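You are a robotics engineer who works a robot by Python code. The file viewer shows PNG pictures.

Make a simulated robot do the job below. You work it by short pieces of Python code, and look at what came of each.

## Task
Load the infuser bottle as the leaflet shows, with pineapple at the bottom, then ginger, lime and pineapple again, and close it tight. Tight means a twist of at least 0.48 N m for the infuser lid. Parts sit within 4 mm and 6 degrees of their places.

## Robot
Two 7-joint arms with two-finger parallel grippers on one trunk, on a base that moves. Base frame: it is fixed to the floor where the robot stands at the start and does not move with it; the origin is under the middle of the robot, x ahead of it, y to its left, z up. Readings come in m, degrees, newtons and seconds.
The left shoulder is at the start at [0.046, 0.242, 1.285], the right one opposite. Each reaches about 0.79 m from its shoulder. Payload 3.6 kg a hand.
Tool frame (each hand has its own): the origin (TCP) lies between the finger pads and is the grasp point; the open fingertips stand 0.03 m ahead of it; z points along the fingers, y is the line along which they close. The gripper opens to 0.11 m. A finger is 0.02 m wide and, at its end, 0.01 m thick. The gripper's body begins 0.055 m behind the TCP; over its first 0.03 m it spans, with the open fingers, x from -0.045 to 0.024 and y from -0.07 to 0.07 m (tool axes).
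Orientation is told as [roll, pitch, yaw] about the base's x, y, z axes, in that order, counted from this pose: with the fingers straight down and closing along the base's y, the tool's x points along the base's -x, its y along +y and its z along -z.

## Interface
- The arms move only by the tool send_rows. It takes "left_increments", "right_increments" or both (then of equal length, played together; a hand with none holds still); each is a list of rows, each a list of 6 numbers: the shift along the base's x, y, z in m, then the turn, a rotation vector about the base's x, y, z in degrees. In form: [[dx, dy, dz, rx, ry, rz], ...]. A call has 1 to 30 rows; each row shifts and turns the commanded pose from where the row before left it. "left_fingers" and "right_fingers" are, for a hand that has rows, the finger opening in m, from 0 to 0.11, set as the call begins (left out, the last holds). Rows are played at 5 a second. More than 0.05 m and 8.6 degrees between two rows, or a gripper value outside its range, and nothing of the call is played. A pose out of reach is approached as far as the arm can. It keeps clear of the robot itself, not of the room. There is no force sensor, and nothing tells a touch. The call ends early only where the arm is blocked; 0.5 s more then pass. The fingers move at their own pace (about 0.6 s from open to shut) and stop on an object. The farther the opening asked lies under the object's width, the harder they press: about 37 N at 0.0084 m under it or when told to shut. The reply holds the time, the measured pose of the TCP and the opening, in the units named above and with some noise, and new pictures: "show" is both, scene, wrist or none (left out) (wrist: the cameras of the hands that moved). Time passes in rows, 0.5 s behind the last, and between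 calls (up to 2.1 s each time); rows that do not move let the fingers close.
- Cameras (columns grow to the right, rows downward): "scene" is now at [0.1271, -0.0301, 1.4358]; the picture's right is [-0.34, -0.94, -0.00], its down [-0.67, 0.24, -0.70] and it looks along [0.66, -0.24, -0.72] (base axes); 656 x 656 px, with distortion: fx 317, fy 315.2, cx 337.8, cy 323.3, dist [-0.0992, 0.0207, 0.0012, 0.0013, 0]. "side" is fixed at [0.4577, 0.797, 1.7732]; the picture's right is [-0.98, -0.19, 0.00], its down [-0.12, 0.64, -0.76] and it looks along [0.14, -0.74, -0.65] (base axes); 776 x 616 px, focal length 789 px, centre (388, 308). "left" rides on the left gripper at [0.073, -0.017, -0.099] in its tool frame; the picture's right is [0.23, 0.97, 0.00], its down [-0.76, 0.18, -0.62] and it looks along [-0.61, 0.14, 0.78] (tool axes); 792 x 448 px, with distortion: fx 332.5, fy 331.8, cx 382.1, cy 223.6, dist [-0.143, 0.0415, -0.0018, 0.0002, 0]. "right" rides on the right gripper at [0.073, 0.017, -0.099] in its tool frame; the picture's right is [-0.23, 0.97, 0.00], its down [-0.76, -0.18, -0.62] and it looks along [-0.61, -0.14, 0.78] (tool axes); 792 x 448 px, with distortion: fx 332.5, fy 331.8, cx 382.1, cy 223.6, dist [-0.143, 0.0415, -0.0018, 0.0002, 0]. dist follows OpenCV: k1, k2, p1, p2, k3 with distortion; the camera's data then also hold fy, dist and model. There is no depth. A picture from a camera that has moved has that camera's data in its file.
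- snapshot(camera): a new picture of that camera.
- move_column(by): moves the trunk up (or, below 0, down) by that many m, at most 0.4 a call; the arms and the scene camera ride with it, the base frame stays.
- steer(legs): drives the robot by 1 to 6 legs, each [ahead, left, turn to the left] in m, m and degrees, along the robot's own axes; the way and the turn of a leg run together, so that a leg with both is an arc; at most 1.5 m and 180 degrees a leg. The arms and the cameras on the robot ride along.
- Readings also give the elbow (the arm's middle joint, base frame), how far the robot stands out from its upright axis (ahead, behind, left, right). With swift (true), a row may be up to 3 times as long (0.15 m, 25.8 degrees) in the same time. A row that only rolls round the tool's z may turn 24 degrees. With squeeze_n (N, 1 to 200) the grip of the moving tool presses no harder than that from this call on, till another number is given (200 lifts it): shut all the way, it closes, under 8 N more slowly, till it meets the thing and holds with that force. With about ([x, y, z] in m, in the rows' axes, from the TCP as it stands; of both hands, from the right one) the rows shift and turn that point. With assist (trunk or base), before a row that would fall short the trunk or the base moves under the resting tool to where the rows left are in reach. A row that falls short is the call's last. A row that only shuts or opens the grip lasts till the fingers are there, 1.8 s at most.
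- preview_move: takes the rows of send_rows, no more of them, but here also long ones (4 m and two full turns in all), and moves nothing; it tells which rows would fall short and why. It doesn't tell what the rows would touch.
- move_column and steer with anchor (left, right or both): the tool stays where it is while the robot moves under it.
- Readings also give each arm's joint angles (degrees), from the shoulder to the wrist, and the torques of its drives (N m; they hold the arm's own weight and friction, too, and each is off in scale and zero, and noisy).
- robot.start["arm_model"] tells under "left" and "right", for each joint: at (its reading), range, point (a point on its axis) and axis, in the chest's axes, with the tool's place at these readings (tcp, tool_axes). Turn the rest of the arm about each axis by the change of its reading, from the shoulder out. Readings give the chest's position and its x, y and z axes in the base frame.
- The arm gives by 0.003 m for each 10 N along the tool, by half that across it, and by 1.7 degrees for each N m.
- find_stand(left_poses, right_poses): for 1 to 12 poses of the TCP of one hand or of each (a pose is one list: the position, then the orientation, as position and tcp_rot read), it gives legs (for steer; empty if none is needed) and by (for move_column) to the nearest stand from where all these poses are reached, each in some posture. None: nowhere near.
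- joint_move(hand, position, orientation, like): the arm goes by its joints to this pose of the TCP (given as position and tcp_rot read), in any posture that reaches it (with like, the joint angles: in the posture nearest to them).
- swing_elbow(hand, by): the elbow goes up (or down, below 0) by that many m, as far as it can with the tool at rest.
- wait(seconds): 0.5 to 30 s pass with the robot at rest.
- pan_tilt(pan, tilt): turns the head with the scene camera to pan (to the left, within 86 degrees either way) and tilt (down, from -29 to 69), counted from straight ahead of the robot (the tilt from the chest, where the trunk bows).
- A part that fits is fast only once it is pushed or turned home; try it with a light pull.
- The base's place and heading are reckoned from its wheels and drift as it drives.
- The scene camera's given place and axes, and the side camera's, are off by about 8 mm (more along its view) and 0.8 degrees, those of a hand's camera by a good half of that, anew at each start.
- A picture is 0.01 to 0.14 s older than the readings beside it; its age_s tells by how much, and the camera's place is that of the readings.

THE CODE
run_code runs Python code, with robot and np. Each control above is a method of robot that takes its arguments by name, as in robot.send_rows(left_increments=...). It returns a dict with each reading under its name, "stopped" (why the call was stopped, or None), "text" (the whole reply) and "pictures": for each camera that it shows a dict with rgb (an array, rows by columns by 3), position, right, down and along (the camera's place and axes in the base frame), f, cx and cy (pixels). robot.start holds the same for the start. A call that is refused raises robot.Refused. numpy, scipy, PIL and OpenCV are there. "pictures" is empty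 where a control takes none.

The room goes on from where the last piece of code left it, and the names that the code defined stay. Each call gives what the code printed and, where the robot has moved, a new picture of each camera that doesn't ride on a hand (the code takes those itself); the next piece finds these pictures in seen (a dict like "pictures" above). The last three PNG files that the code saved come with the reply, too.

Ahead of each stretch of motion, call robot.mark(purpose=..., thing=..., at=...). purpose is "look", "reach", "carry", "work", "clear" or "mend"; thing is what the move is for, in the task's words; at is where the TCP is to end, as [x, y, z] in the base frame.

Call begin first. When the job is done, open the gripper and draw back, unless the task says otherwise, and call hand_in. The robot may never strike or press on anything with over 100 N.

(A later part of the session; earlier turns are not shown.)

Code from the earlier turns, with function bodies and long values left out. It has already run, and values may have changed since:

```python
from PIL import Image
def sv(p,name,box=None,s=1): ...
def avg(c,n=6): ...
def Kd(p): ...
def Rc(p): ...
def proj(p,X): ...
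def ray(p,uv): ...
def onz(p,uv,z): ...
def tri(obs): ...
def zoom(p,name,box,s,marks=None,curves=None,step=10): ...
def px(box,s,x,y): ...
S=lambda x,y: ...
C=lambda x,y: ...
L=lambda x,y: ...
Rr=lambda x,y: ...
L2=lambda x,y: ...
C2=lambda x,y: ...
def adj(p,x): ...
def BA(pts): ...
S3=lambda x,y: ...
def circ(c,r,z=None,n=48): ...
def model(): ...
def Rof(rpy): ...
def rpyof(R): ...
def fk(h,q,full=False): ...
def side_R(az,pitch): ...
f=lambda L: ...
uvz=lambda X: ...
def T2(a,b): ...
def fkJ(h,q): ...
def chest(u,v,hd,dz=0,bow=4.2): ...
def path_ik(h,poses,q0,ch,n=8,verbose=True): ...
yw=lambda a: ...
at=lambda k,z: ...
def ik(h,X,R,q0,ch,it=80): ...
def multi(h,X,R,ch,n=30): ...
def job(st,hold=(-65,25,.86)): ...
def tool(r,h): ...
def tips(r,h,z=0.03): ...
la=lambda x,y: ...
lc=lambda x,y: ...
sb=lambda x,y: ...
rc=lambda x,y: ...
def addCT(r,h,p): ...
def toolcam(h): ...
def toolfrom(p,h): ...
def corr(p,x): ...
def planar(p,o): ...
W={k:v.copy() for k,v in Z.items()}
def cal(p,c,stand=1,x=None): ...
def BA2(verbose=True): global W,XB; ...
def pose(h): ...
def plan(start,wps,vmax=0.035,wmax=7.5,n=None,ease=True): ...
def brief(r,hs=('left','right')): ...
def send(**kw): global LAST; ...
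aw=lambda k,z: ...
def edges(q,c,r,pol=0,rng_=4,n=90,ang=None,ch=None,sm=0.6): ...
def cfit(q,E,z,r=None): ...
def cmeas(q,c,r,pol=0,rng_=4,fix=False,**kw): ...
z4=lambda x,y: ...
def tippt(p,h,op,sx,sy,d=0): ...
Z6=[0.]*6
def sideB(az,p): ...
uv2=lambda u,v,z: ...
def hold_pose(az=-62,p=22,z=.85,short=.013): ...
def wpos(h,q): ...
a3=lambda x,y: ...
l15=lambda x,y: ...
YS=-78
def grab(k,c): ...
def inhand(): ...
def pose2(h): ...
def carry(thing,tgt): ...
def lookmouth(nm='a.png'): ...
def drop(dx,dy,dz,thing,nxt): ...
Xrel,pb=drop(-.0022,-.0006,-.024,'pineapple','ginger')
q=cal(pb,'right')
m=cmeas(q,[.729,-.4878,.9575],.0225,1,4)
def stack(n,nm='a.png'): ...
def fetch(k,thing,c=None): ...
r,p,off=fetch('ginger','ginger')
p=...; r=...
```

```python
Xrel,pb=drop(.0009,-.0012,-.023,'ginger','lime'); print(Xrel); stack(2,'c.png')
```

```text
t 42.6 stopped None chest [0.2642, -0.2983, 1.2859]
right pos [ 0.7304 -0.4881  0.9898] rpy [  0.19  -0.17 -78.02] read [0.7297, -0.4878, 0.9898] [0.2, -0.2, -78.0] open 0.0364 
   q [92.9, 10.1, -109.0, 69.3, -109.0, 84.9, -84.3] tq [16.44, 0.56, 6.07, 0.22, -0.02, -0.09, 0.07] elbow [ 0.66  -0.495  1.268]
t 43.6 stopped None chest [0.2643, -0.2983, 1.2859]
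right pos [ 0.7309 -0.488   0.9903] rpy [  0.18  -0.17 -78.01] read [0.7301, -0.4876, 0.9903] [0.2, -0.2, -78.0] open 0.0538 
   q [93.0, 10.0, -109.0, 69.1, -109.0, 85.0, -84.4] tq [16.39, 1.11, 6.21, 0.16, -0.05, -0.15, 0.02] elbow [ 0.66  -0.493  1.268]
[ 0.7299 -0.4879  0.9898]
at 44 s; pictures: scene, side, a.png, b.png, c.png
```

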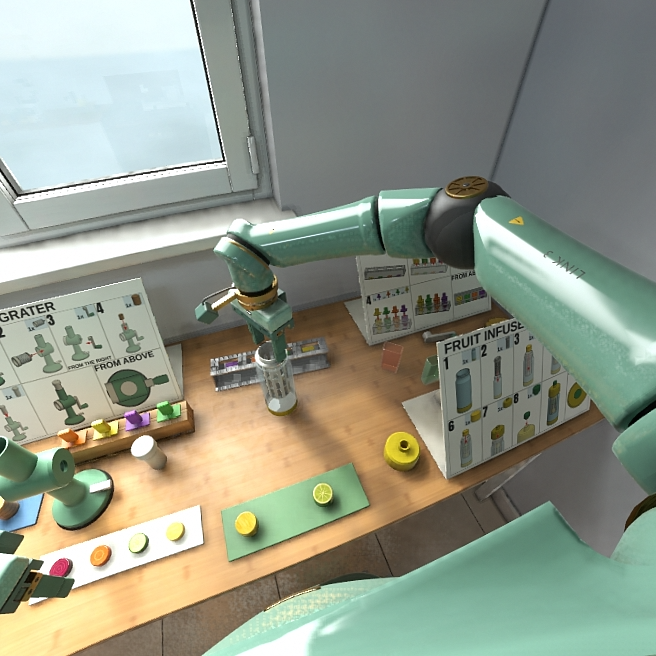

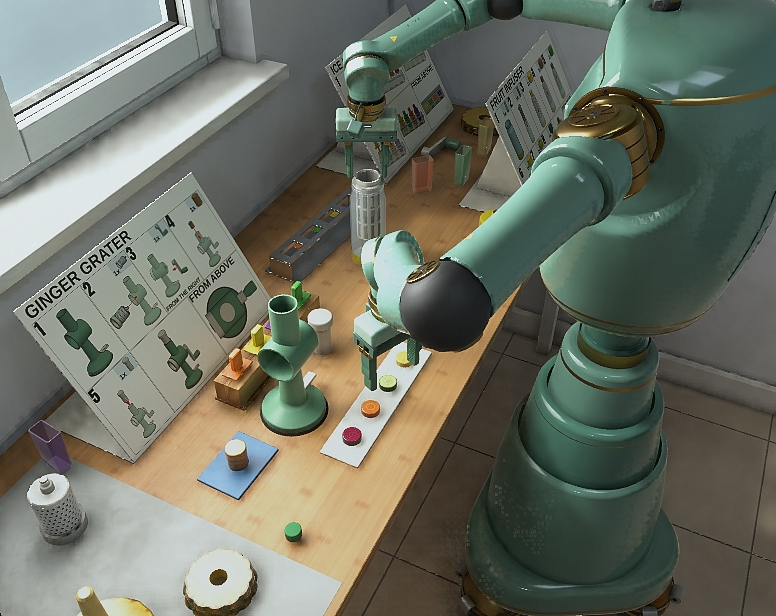

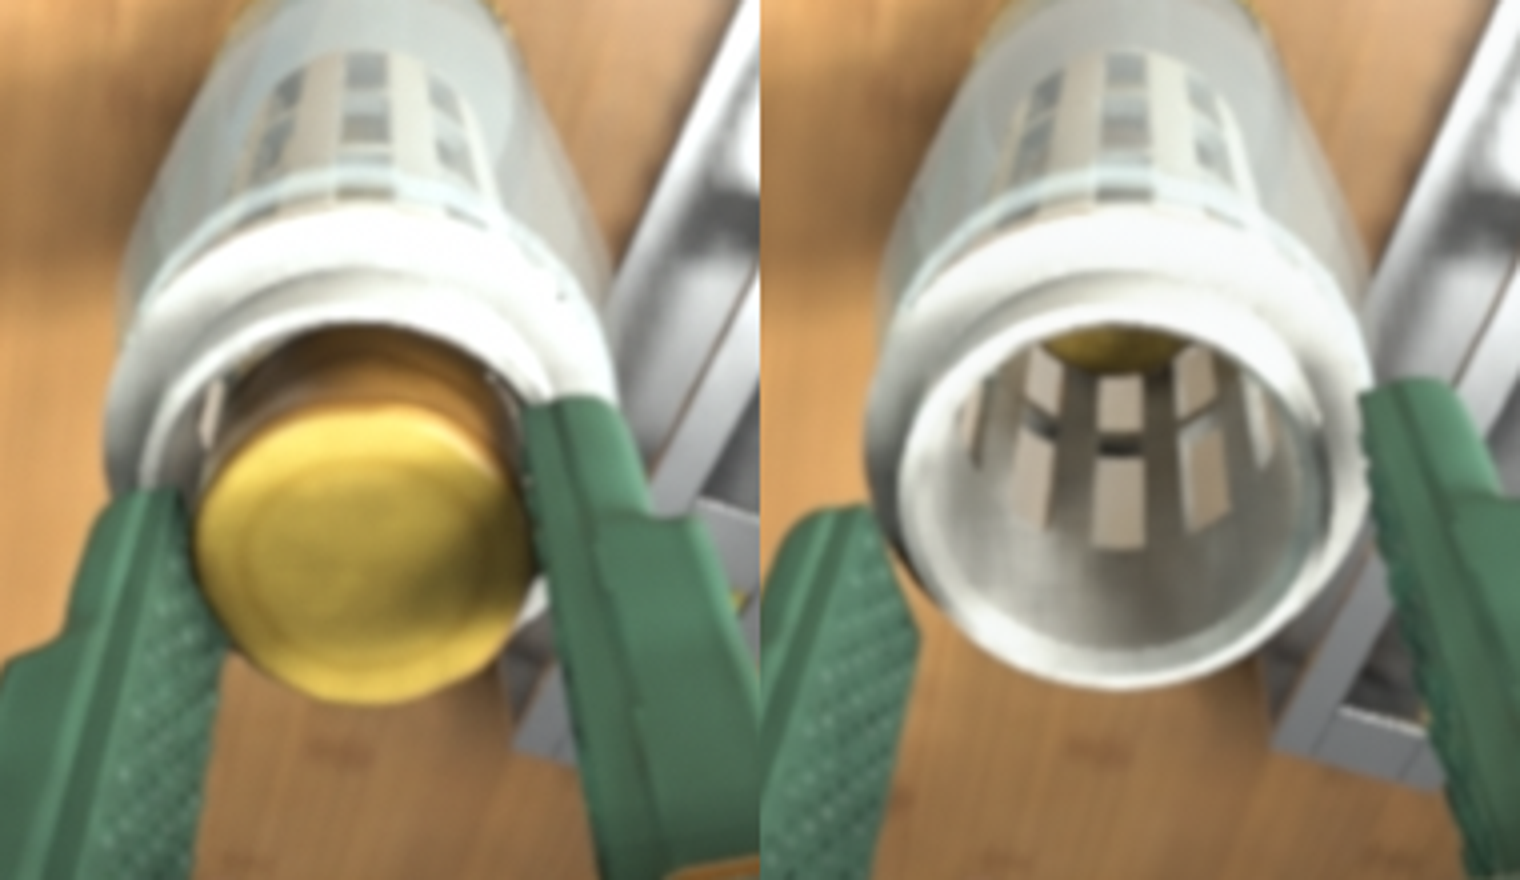

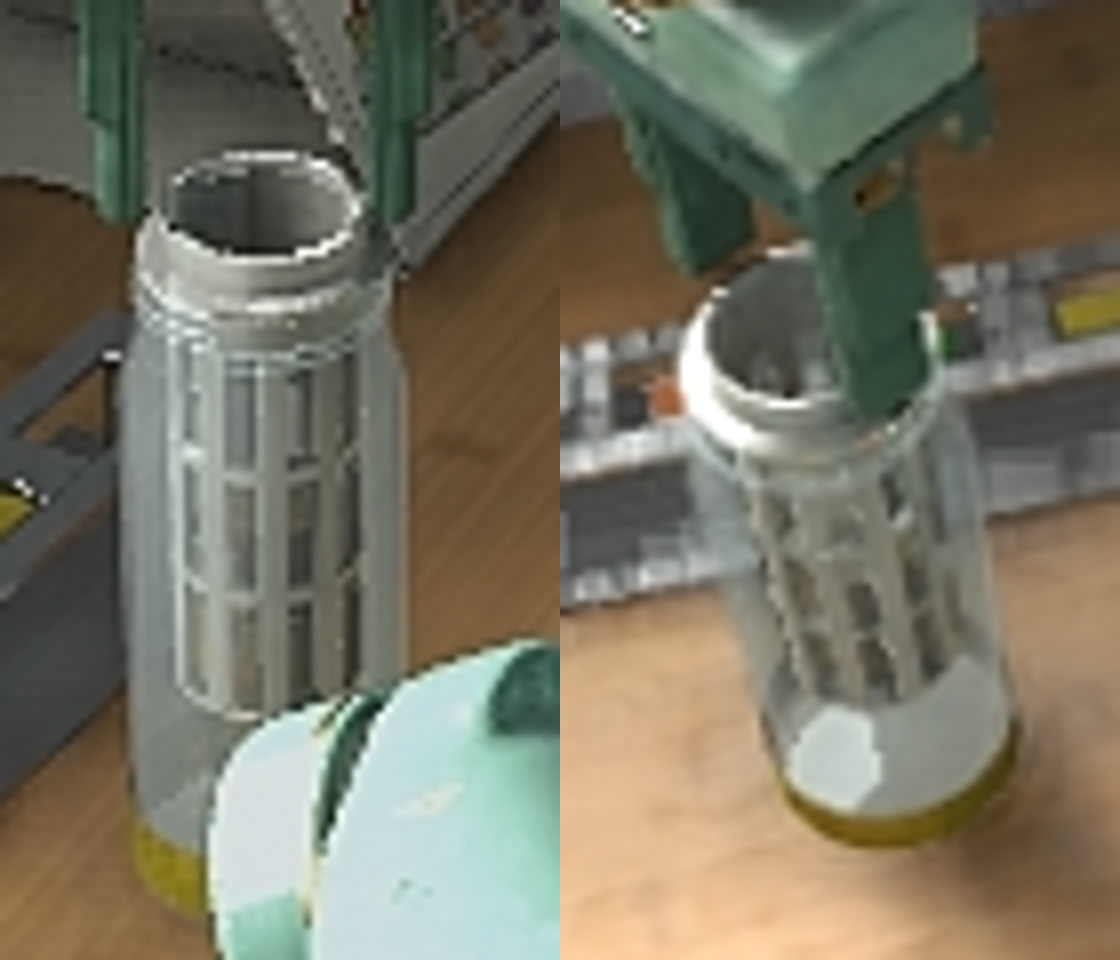

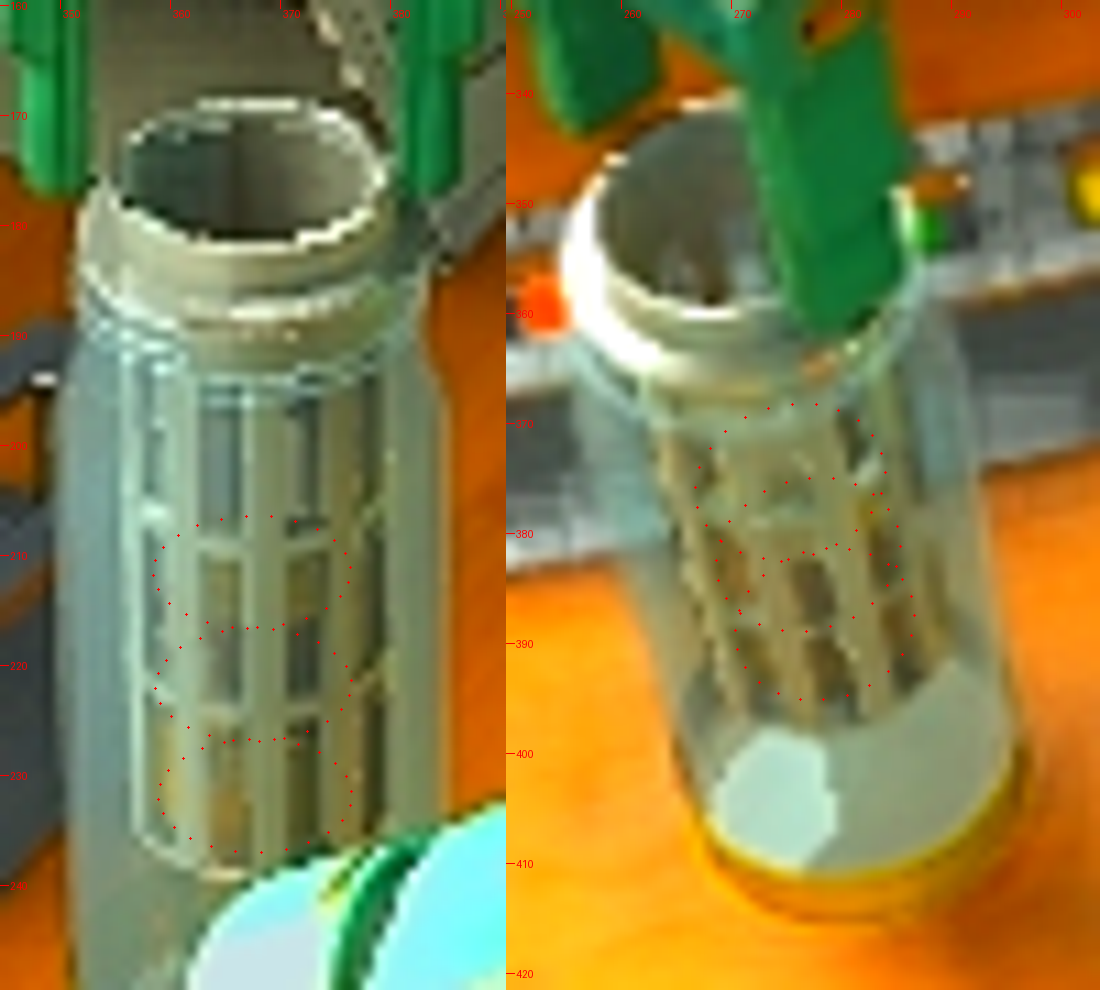

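```python
W['mouth']=np.array([.7296,-.4878,.9575])
r,p,off=fetch('lime','lime')
sv(p,'a.png',(250,60,510,260),3)
if r['stopped'] is None and np.linalg.norm(off[:2])<.004:
    r=send(right_increments=[Z6],right_fingers=0.0,squeeze_n=12)
    if .032<r['right_opening']<.039:
        r=carry('lime',W['mouth']); p,X,mm,mi,ms=lookmouth('b.png')
```

```text
t 46.6 stopped None chest [0.2646, -0.2983, 1.2827]
right pos [ 0.5027 -0.4465  0.8081] rpy [  0.26   0.17 -77.88] read [0.5016, -0.4473, 0.8078] [0.0, 0.1, -78.0] open 0.0538 
   q [71.8, 19.1, -122.1, 104.6, -144.8, 71.5, -37.0] tq [11.08, 0.34, 5.33, 3.84, -0.03, -0.09, 0.02] elbow [ 0.618 -0.546  1.154]
  c [ 0.5045 -0.4446  0.7891] r 0.0180 res 0.32 mm n 36 uv [385.14 179.76]
offset [ 0.0019  0.002  -0.019 ]
t 48.5 stopped None chest [0.2645, -0.2982, 1.2827]
right pos [ 0.5029 -0.4463  0.8085] rpy [  0.24   0.18 -77.87] read [0.5019, -0.4471, 0.8083] [0.0, 0.1, -78.0] open 0.0355 
   q [71.8, 19.1, -122.0, 104.6, -144.7, 71.5, -37.0] tq [10.6, -0.33, 5.12, 2.8, -0.05, -0.1, 0.02] elbow [ 0.618 -0.546  1.154]
t 51.4 stopped None chest [0.2648, -0.2982, 1.2827]
right pos [ 0.7284 -0.4889  1.0147] rpy [ -0.11   0.18 -77.94] read [0.7281, -0.4887, 1.0132] [0.0, 0.2, -78.0] open 0.0354 
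   q [96.0, 11.1, -108.6, 71.3, -107.5, 87.1, -85.0] tq [16.12, 0.99, 6.43, -0.31, -0.12, -0.23, 0.04] elbow [ 0.66  -0.5    1.283]
  c [ 0.7293 -0.4883  0.9575] r 0.0252 res 0.04 mm n 37 uv [383.59 143.63]
  c [ 0.7292 -0.4891  0.9575] r 0.0234 res 0.14 mm n 70 uv [383.55 144.93]
  c [ 0.7285 -0.4886  0.9959] r 0.0180 res 0.11 mm n 40 uv [381.49 183.43]
mouth-tcp [ 0.0009  0.0005 -0.0572] [ 0.0009 -0.0002 -0.0572] slice-tcp [ 0.0002  0.0003 -0.0188]
at 51 s; pictures: scene, side, a.png, b.png
```

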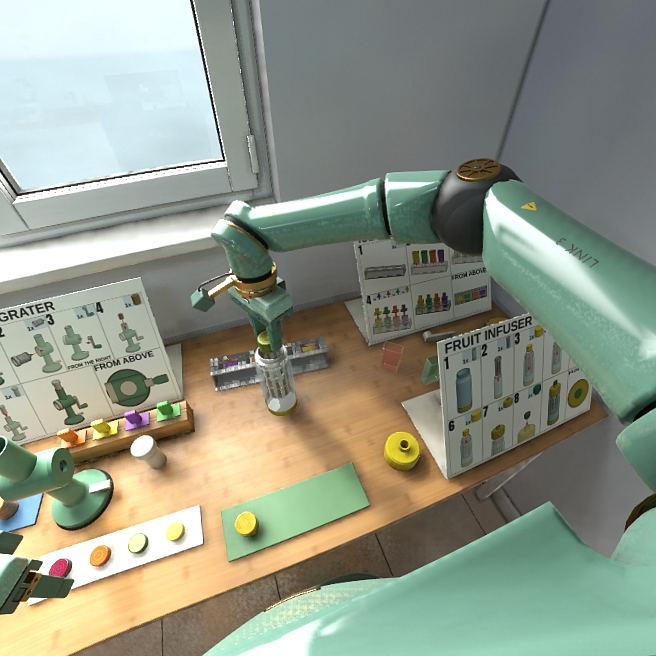

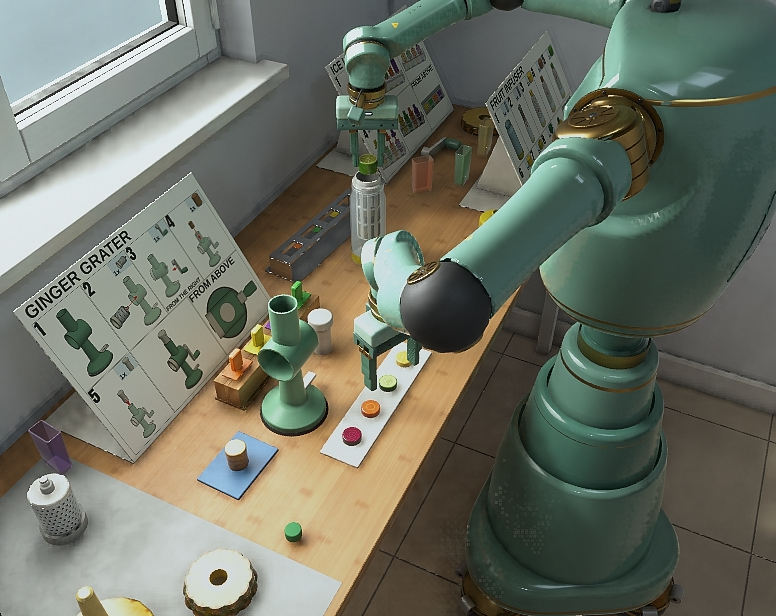

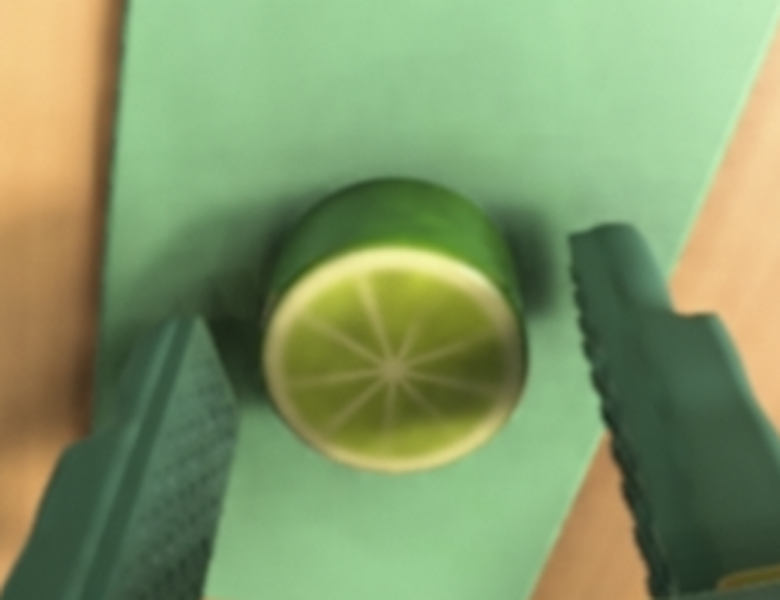

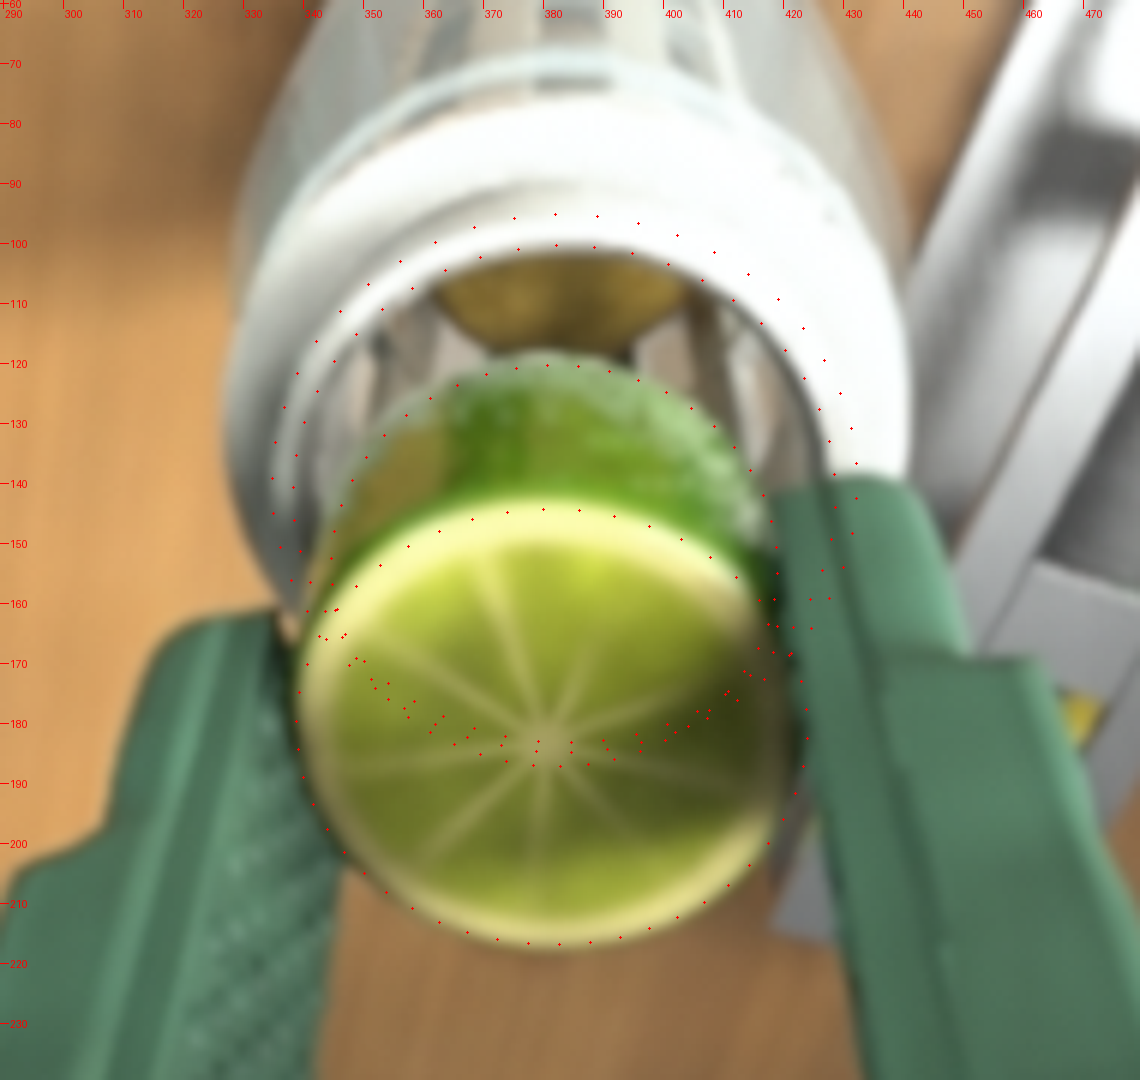

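```python
Xrel,pb=drop(.0006,.0004,-.0235,'lime','pineapple'); print(Xrel); stack(3,'b.png')
q=cal(pb,'right'); zoom(q,'c.png',(310,80,460,230),6,curves=[proj(q,circ(W['mouth'],.018,.8995))])
```

```text
t 52.7 stopped None chest [0.2648, -0.2983, 1.2827]
right pos [ 0.73   -0.4886  0.9899] rpy [  0.05   0.18 -77.95] read [0.731, -0.4885, 0.9914] [0.1, 0.1, -78.0] open 0.0354 
   q [93.4, 10.1, -109.2, 69.3, -108.3, 84.9, -84.7] tq [16.6, 1.35, 6.34, 0.19, -0.08, -0.16, 0.05] elbow [ 0.66  -0.494  1.267]
t 53.2 stopped None chest [0.2648, -0.2982, 1.2827]
right pos [ 0.7307 -0.4878  0.9911] rpy [  0.05   0.04 -77.95] read [0.7299, -0.488, 0.9893] [0.1, 0.1, -78.0] open 0.0543 
   q [93.3, 10.0, -109.2, 69.0, -108.2, 84.9, -84.8] tq [16.3, 0.77, 6.2, 0.12, -0.05, -0.19, 0.03] elbow [ 0.66  -0.494  1.267]
[ 0.7307 -0.4885  0.9909]
at 53 s; pictures: scene, side, a.png, b.png, c.png
```

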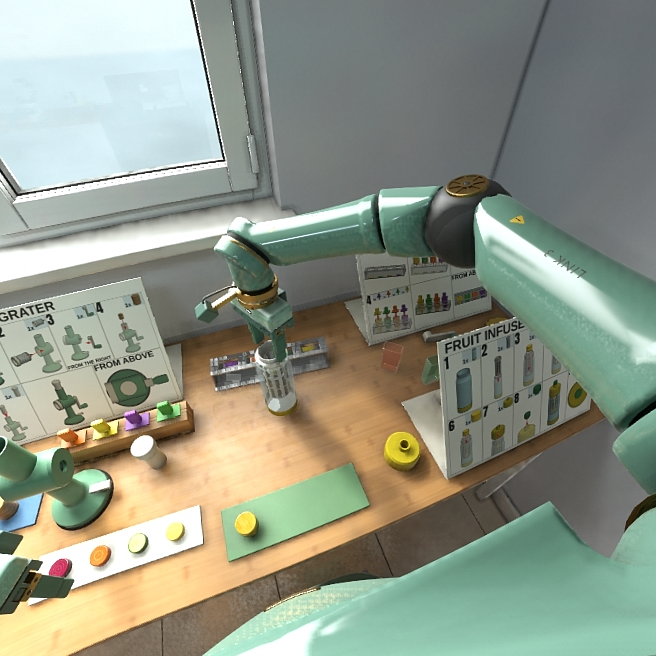

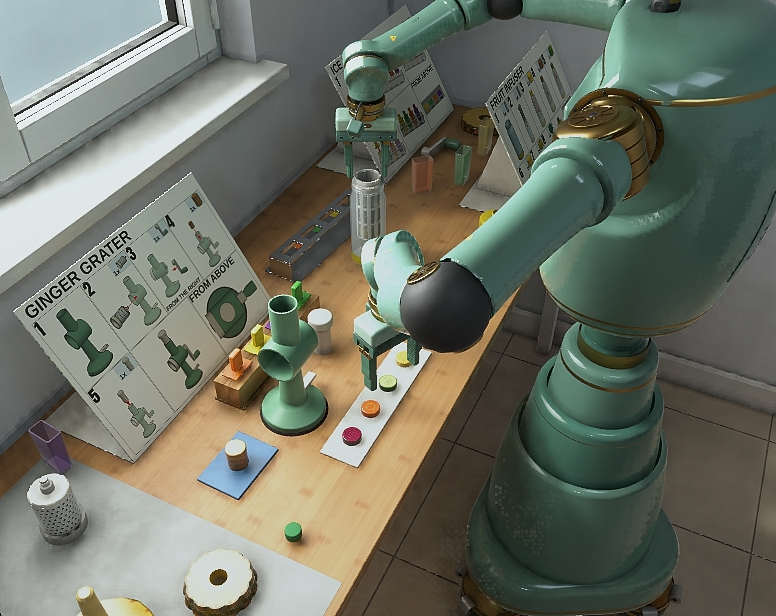

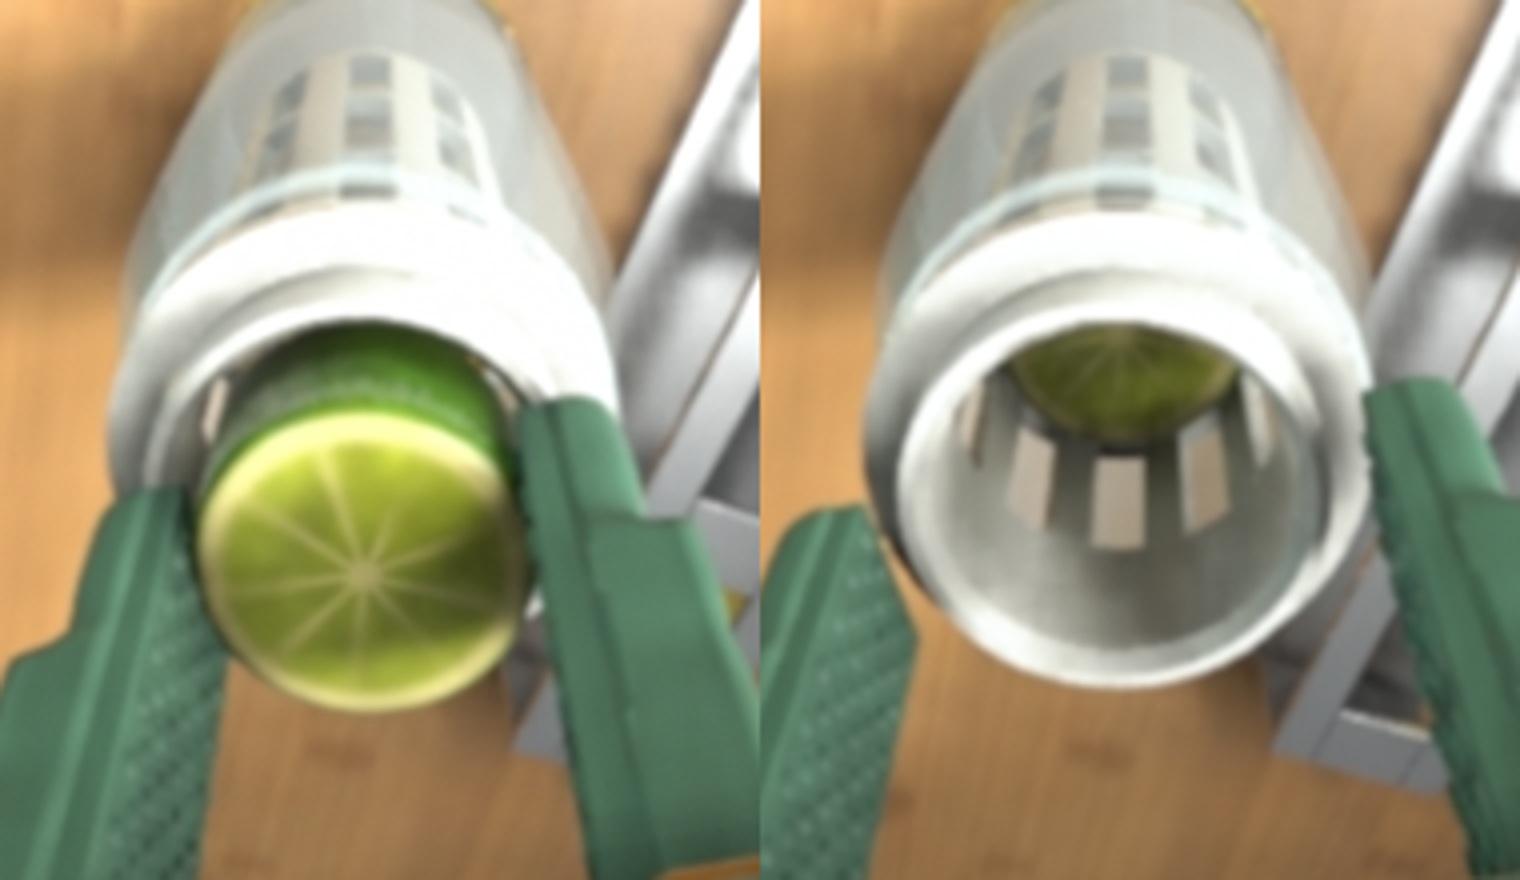

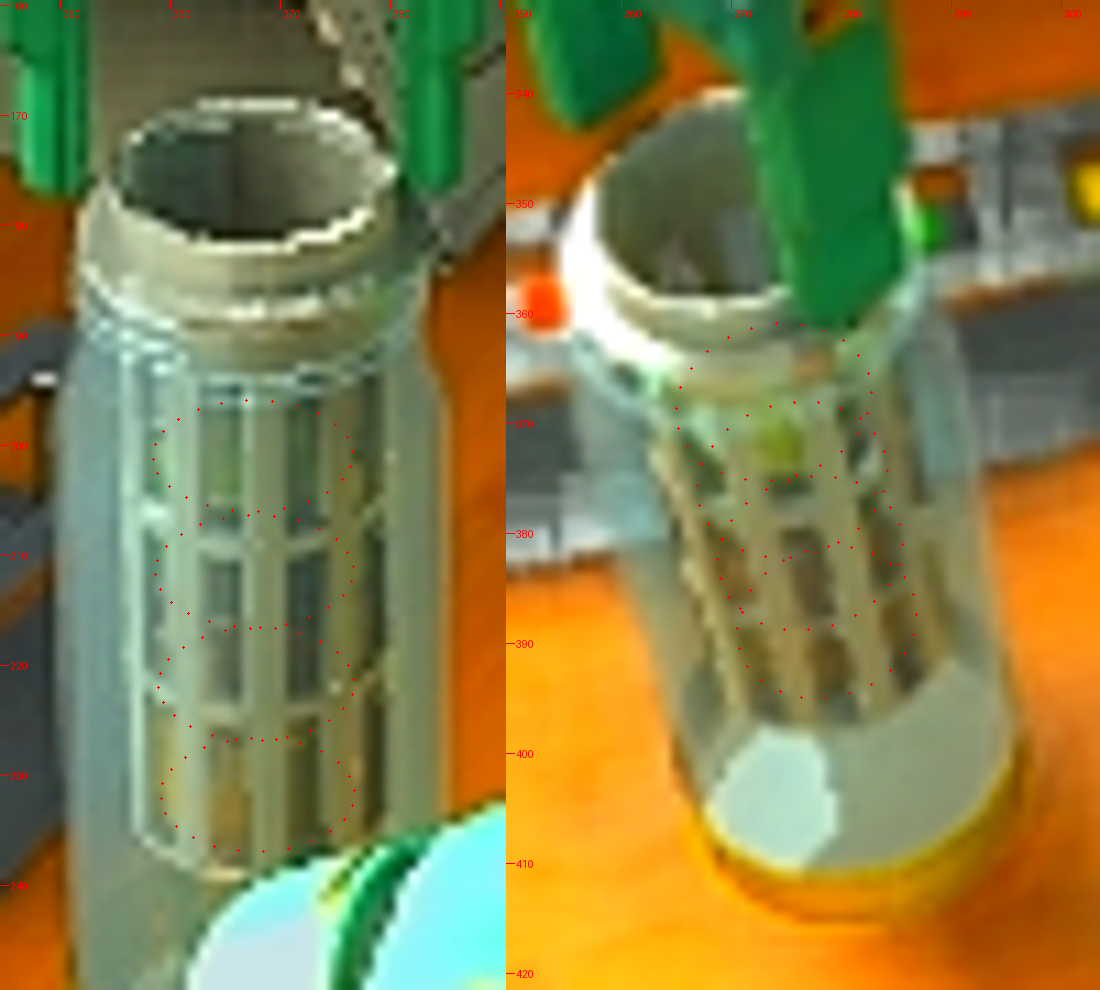

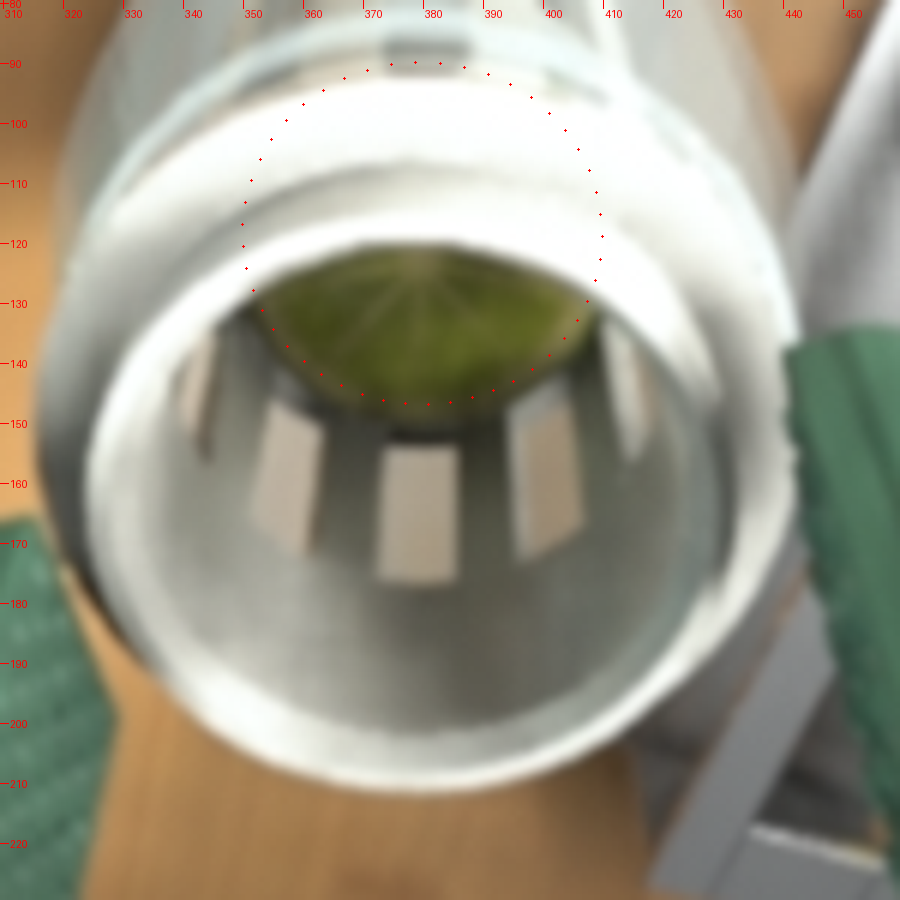

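```python
r,p,off=fetch('pine1','pineapple')
sv(p,'a.png',(250,60,510,260),3)
if r['stopped'] is None and np.linalg.norm(off[:2])<.004:
    r=send(right_increments=[Z6],right_fingers=0.0,squeeze_n=12)
    if .032<r['right_opening']<.039:
        r=carry('pineapple',W['mouth']); p,X,mm,mi,ms=lookmouth('b.png')
```

```text
t 56.0 stopped None chest [0.2635, -0.2978, 1.2872]
right pos [ 0.54   -0.307   0.8095] rpy [ -0.05  -0.18 -78.09] read [0.5386, -0.3059, 0.8097] [-0.1, -0.1, -78.1] open 0.0543 
   q [68.6, -6.5, -119.4, 82.2, -135.2, 74.4, -37.6] tq [10.81, -2.16, 5.69, 2.98, -0.13, -0.23, 0.04] elbow [ 0.62  -0.407  1.14 ]
  c [ 0.5404 -0.3068  0.7905] r 0.0180 res 0.06 mm n 40 uv [381.88 182.95]
offset [ 0.0004  0.0003 -0.019 ]
t 57.9 stopped None chest [0.2635, -0.2978, 1.2872]
right pos [ 0.5403 -0.3068  0.8099] rpy [ -0.14  -0.18 -78.08] read [0.5389, -0.3057, 0.8101] [-0.2, -0.1, -78.1] open 0.0352 
   q [68.7, -6.6, -119.3, 82.1, -135.0, 74.4, -37.8] tq [10.27, -2.13, 5.64, 3.04, -0.12, -0.21, 0.04] elbow [ 0.62  -0.405  1.141]
t 61.4 stopped None chest [0.2637, -0.2978, 1.2869]
right pos [ 0.7294 -0.489   1.0131] rpy [ -0.31  -0.09 -77.99] read [0.7278, -0.4899, 1.0128] [-0.3, -0.2, -78.0] open 0.0353 
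   q [95.2, 11.0, -108.1, 71.0, -108.5, 87.6, -85.2] tq [16.6, 1.22, 6.38, -0.05, -0.09, -0.15, 0.02] elbow [ 0.657 -0.499  1.282]
  c [ 0.7286 -0.4853  0.9575] r 0.0220 res 0.17 mm n 44 uv [380.28 138.76]
  c [ 0.729  -0.4907  0.9575] r 0.0264 res 0.16 mm n 40 uv [381.38 148.41]
  c [ 0.7299 -0.4888  0.9943] r 0.0180 res 0.04 mm n 40 uv [382.59 183.37]
mouth-tcp [-0.0008  0.0037 -0.0556] [-0.0004 -0.0017 -0.0556] slice-tcp [ 0.0006  0.0002 -0.0188]
at 61 s; pictures: scene, side, a.png, b.png
```

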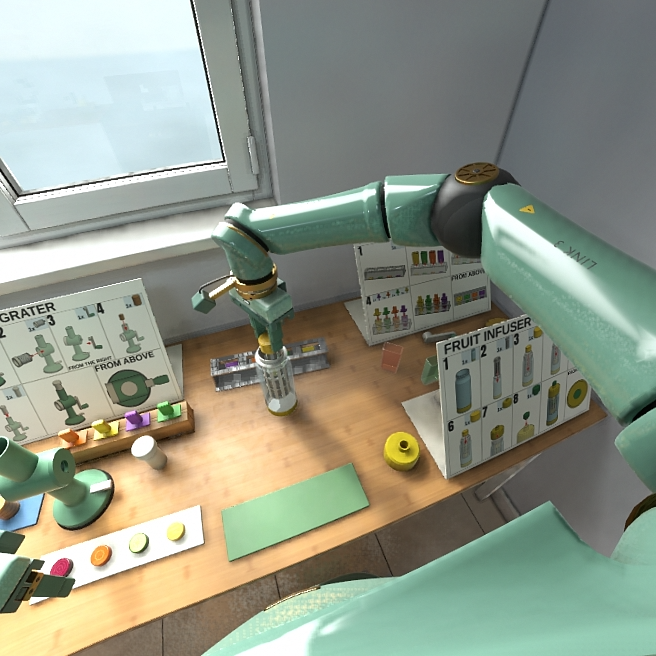

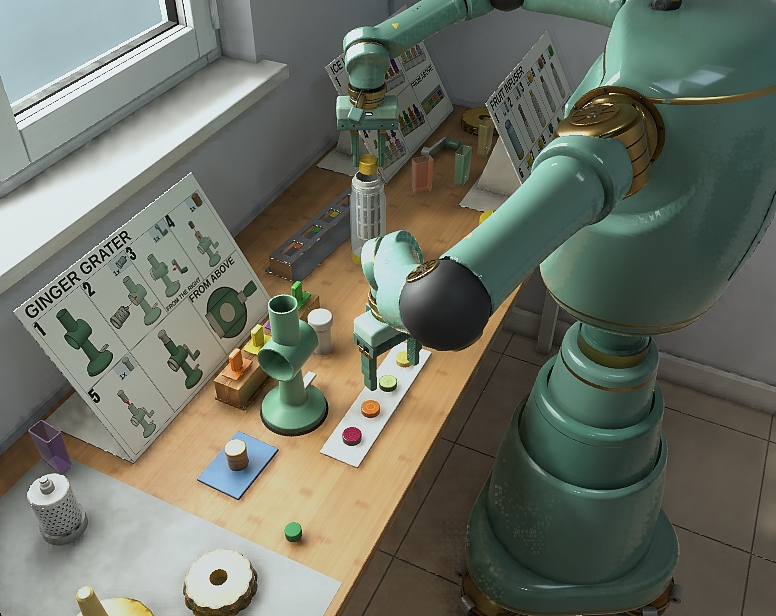

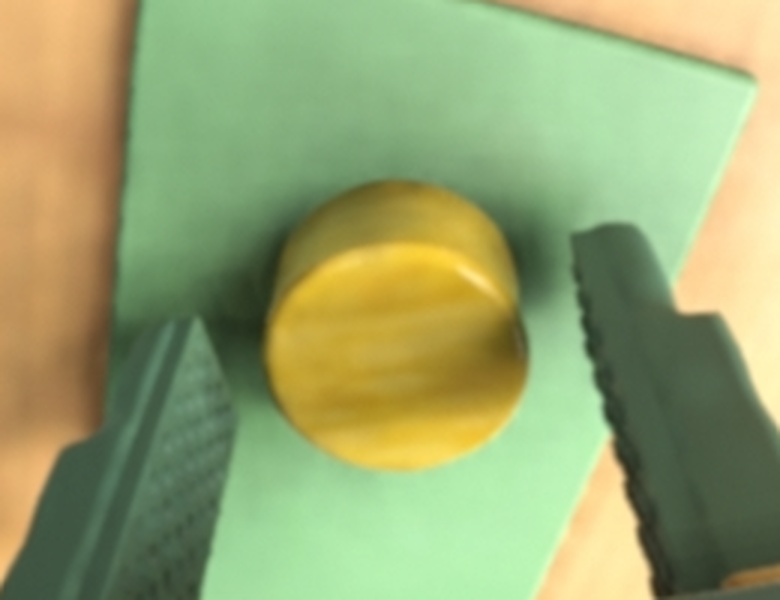

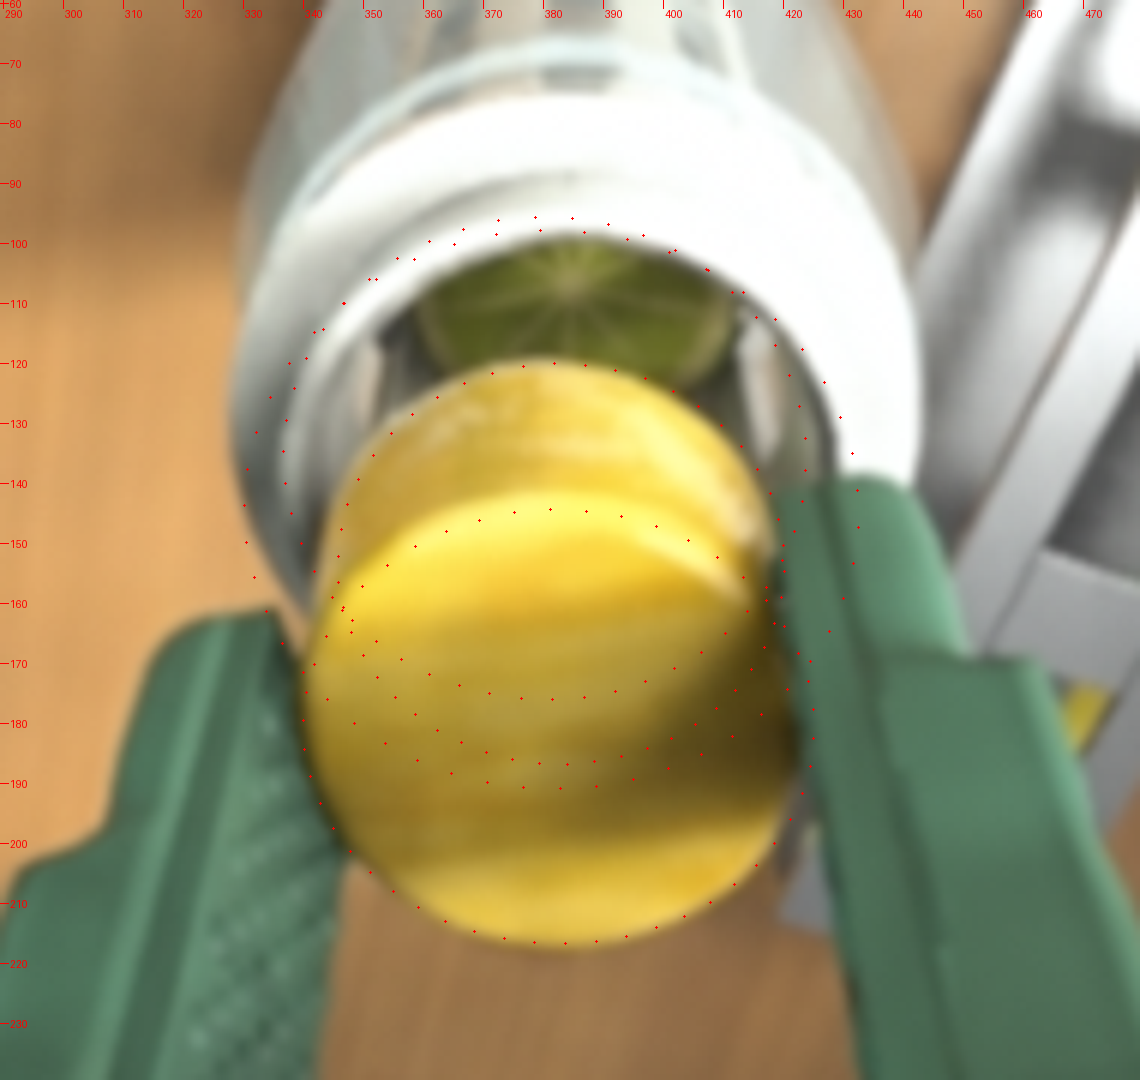

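```python
Xrel,pb=drop(.0010,.0016,-.023,'pineapple','lid'); print(Xrel); stack(4,'b.png')
q=cal(pb,'right'); zoom(q,'c.png',(310,70,460,230),6,curves=[proj(q,circ(W['mouth'],.018,.9245))])
P11={'right':pb}
```

```text
t 62.7 stopped None chest [0.2636, -0.2979, 1.2869]
right pos [ 0.7295 -0.4868  0.9922] rpy [ -0.2   -0.14 -78.05] read [0.7302, -0.4859, 0.9906] [-0.3, -0.2, -78.0] open 0.0353 
   q [92.7, 9.8, -108.7, 68.7, -109.1, 85.7, -85.0] tq [15.85, 1.46, 6.0, 0.08, -0.1, -0.21, -0.02] elbow [ 0.659 -0.492  1.269]
t 64.1 stopped None chest [0.2637, -0.2979, 1.2869]
right pos [ 0.7297 -0.4859  0.9915] rpy [ -0.05   0.17 -77.93] read [0.7305, -0.4854, 0.9904] [-0.1, 0.1, -78.1] open 0.0539 
   q [92.6, 9.9, -108.5, 68.7, -109.1, 85.4, -84.9] tq [16.48, 0.34, 6.19, -0.24, -0.04, -0.07, -0.03] elbow [ 0.658 -0.493  1.268]
[ 0.7299 -0.4862  0.9911]
at 64 s; pictures: scene, side, a.png, b.png, c.png
```

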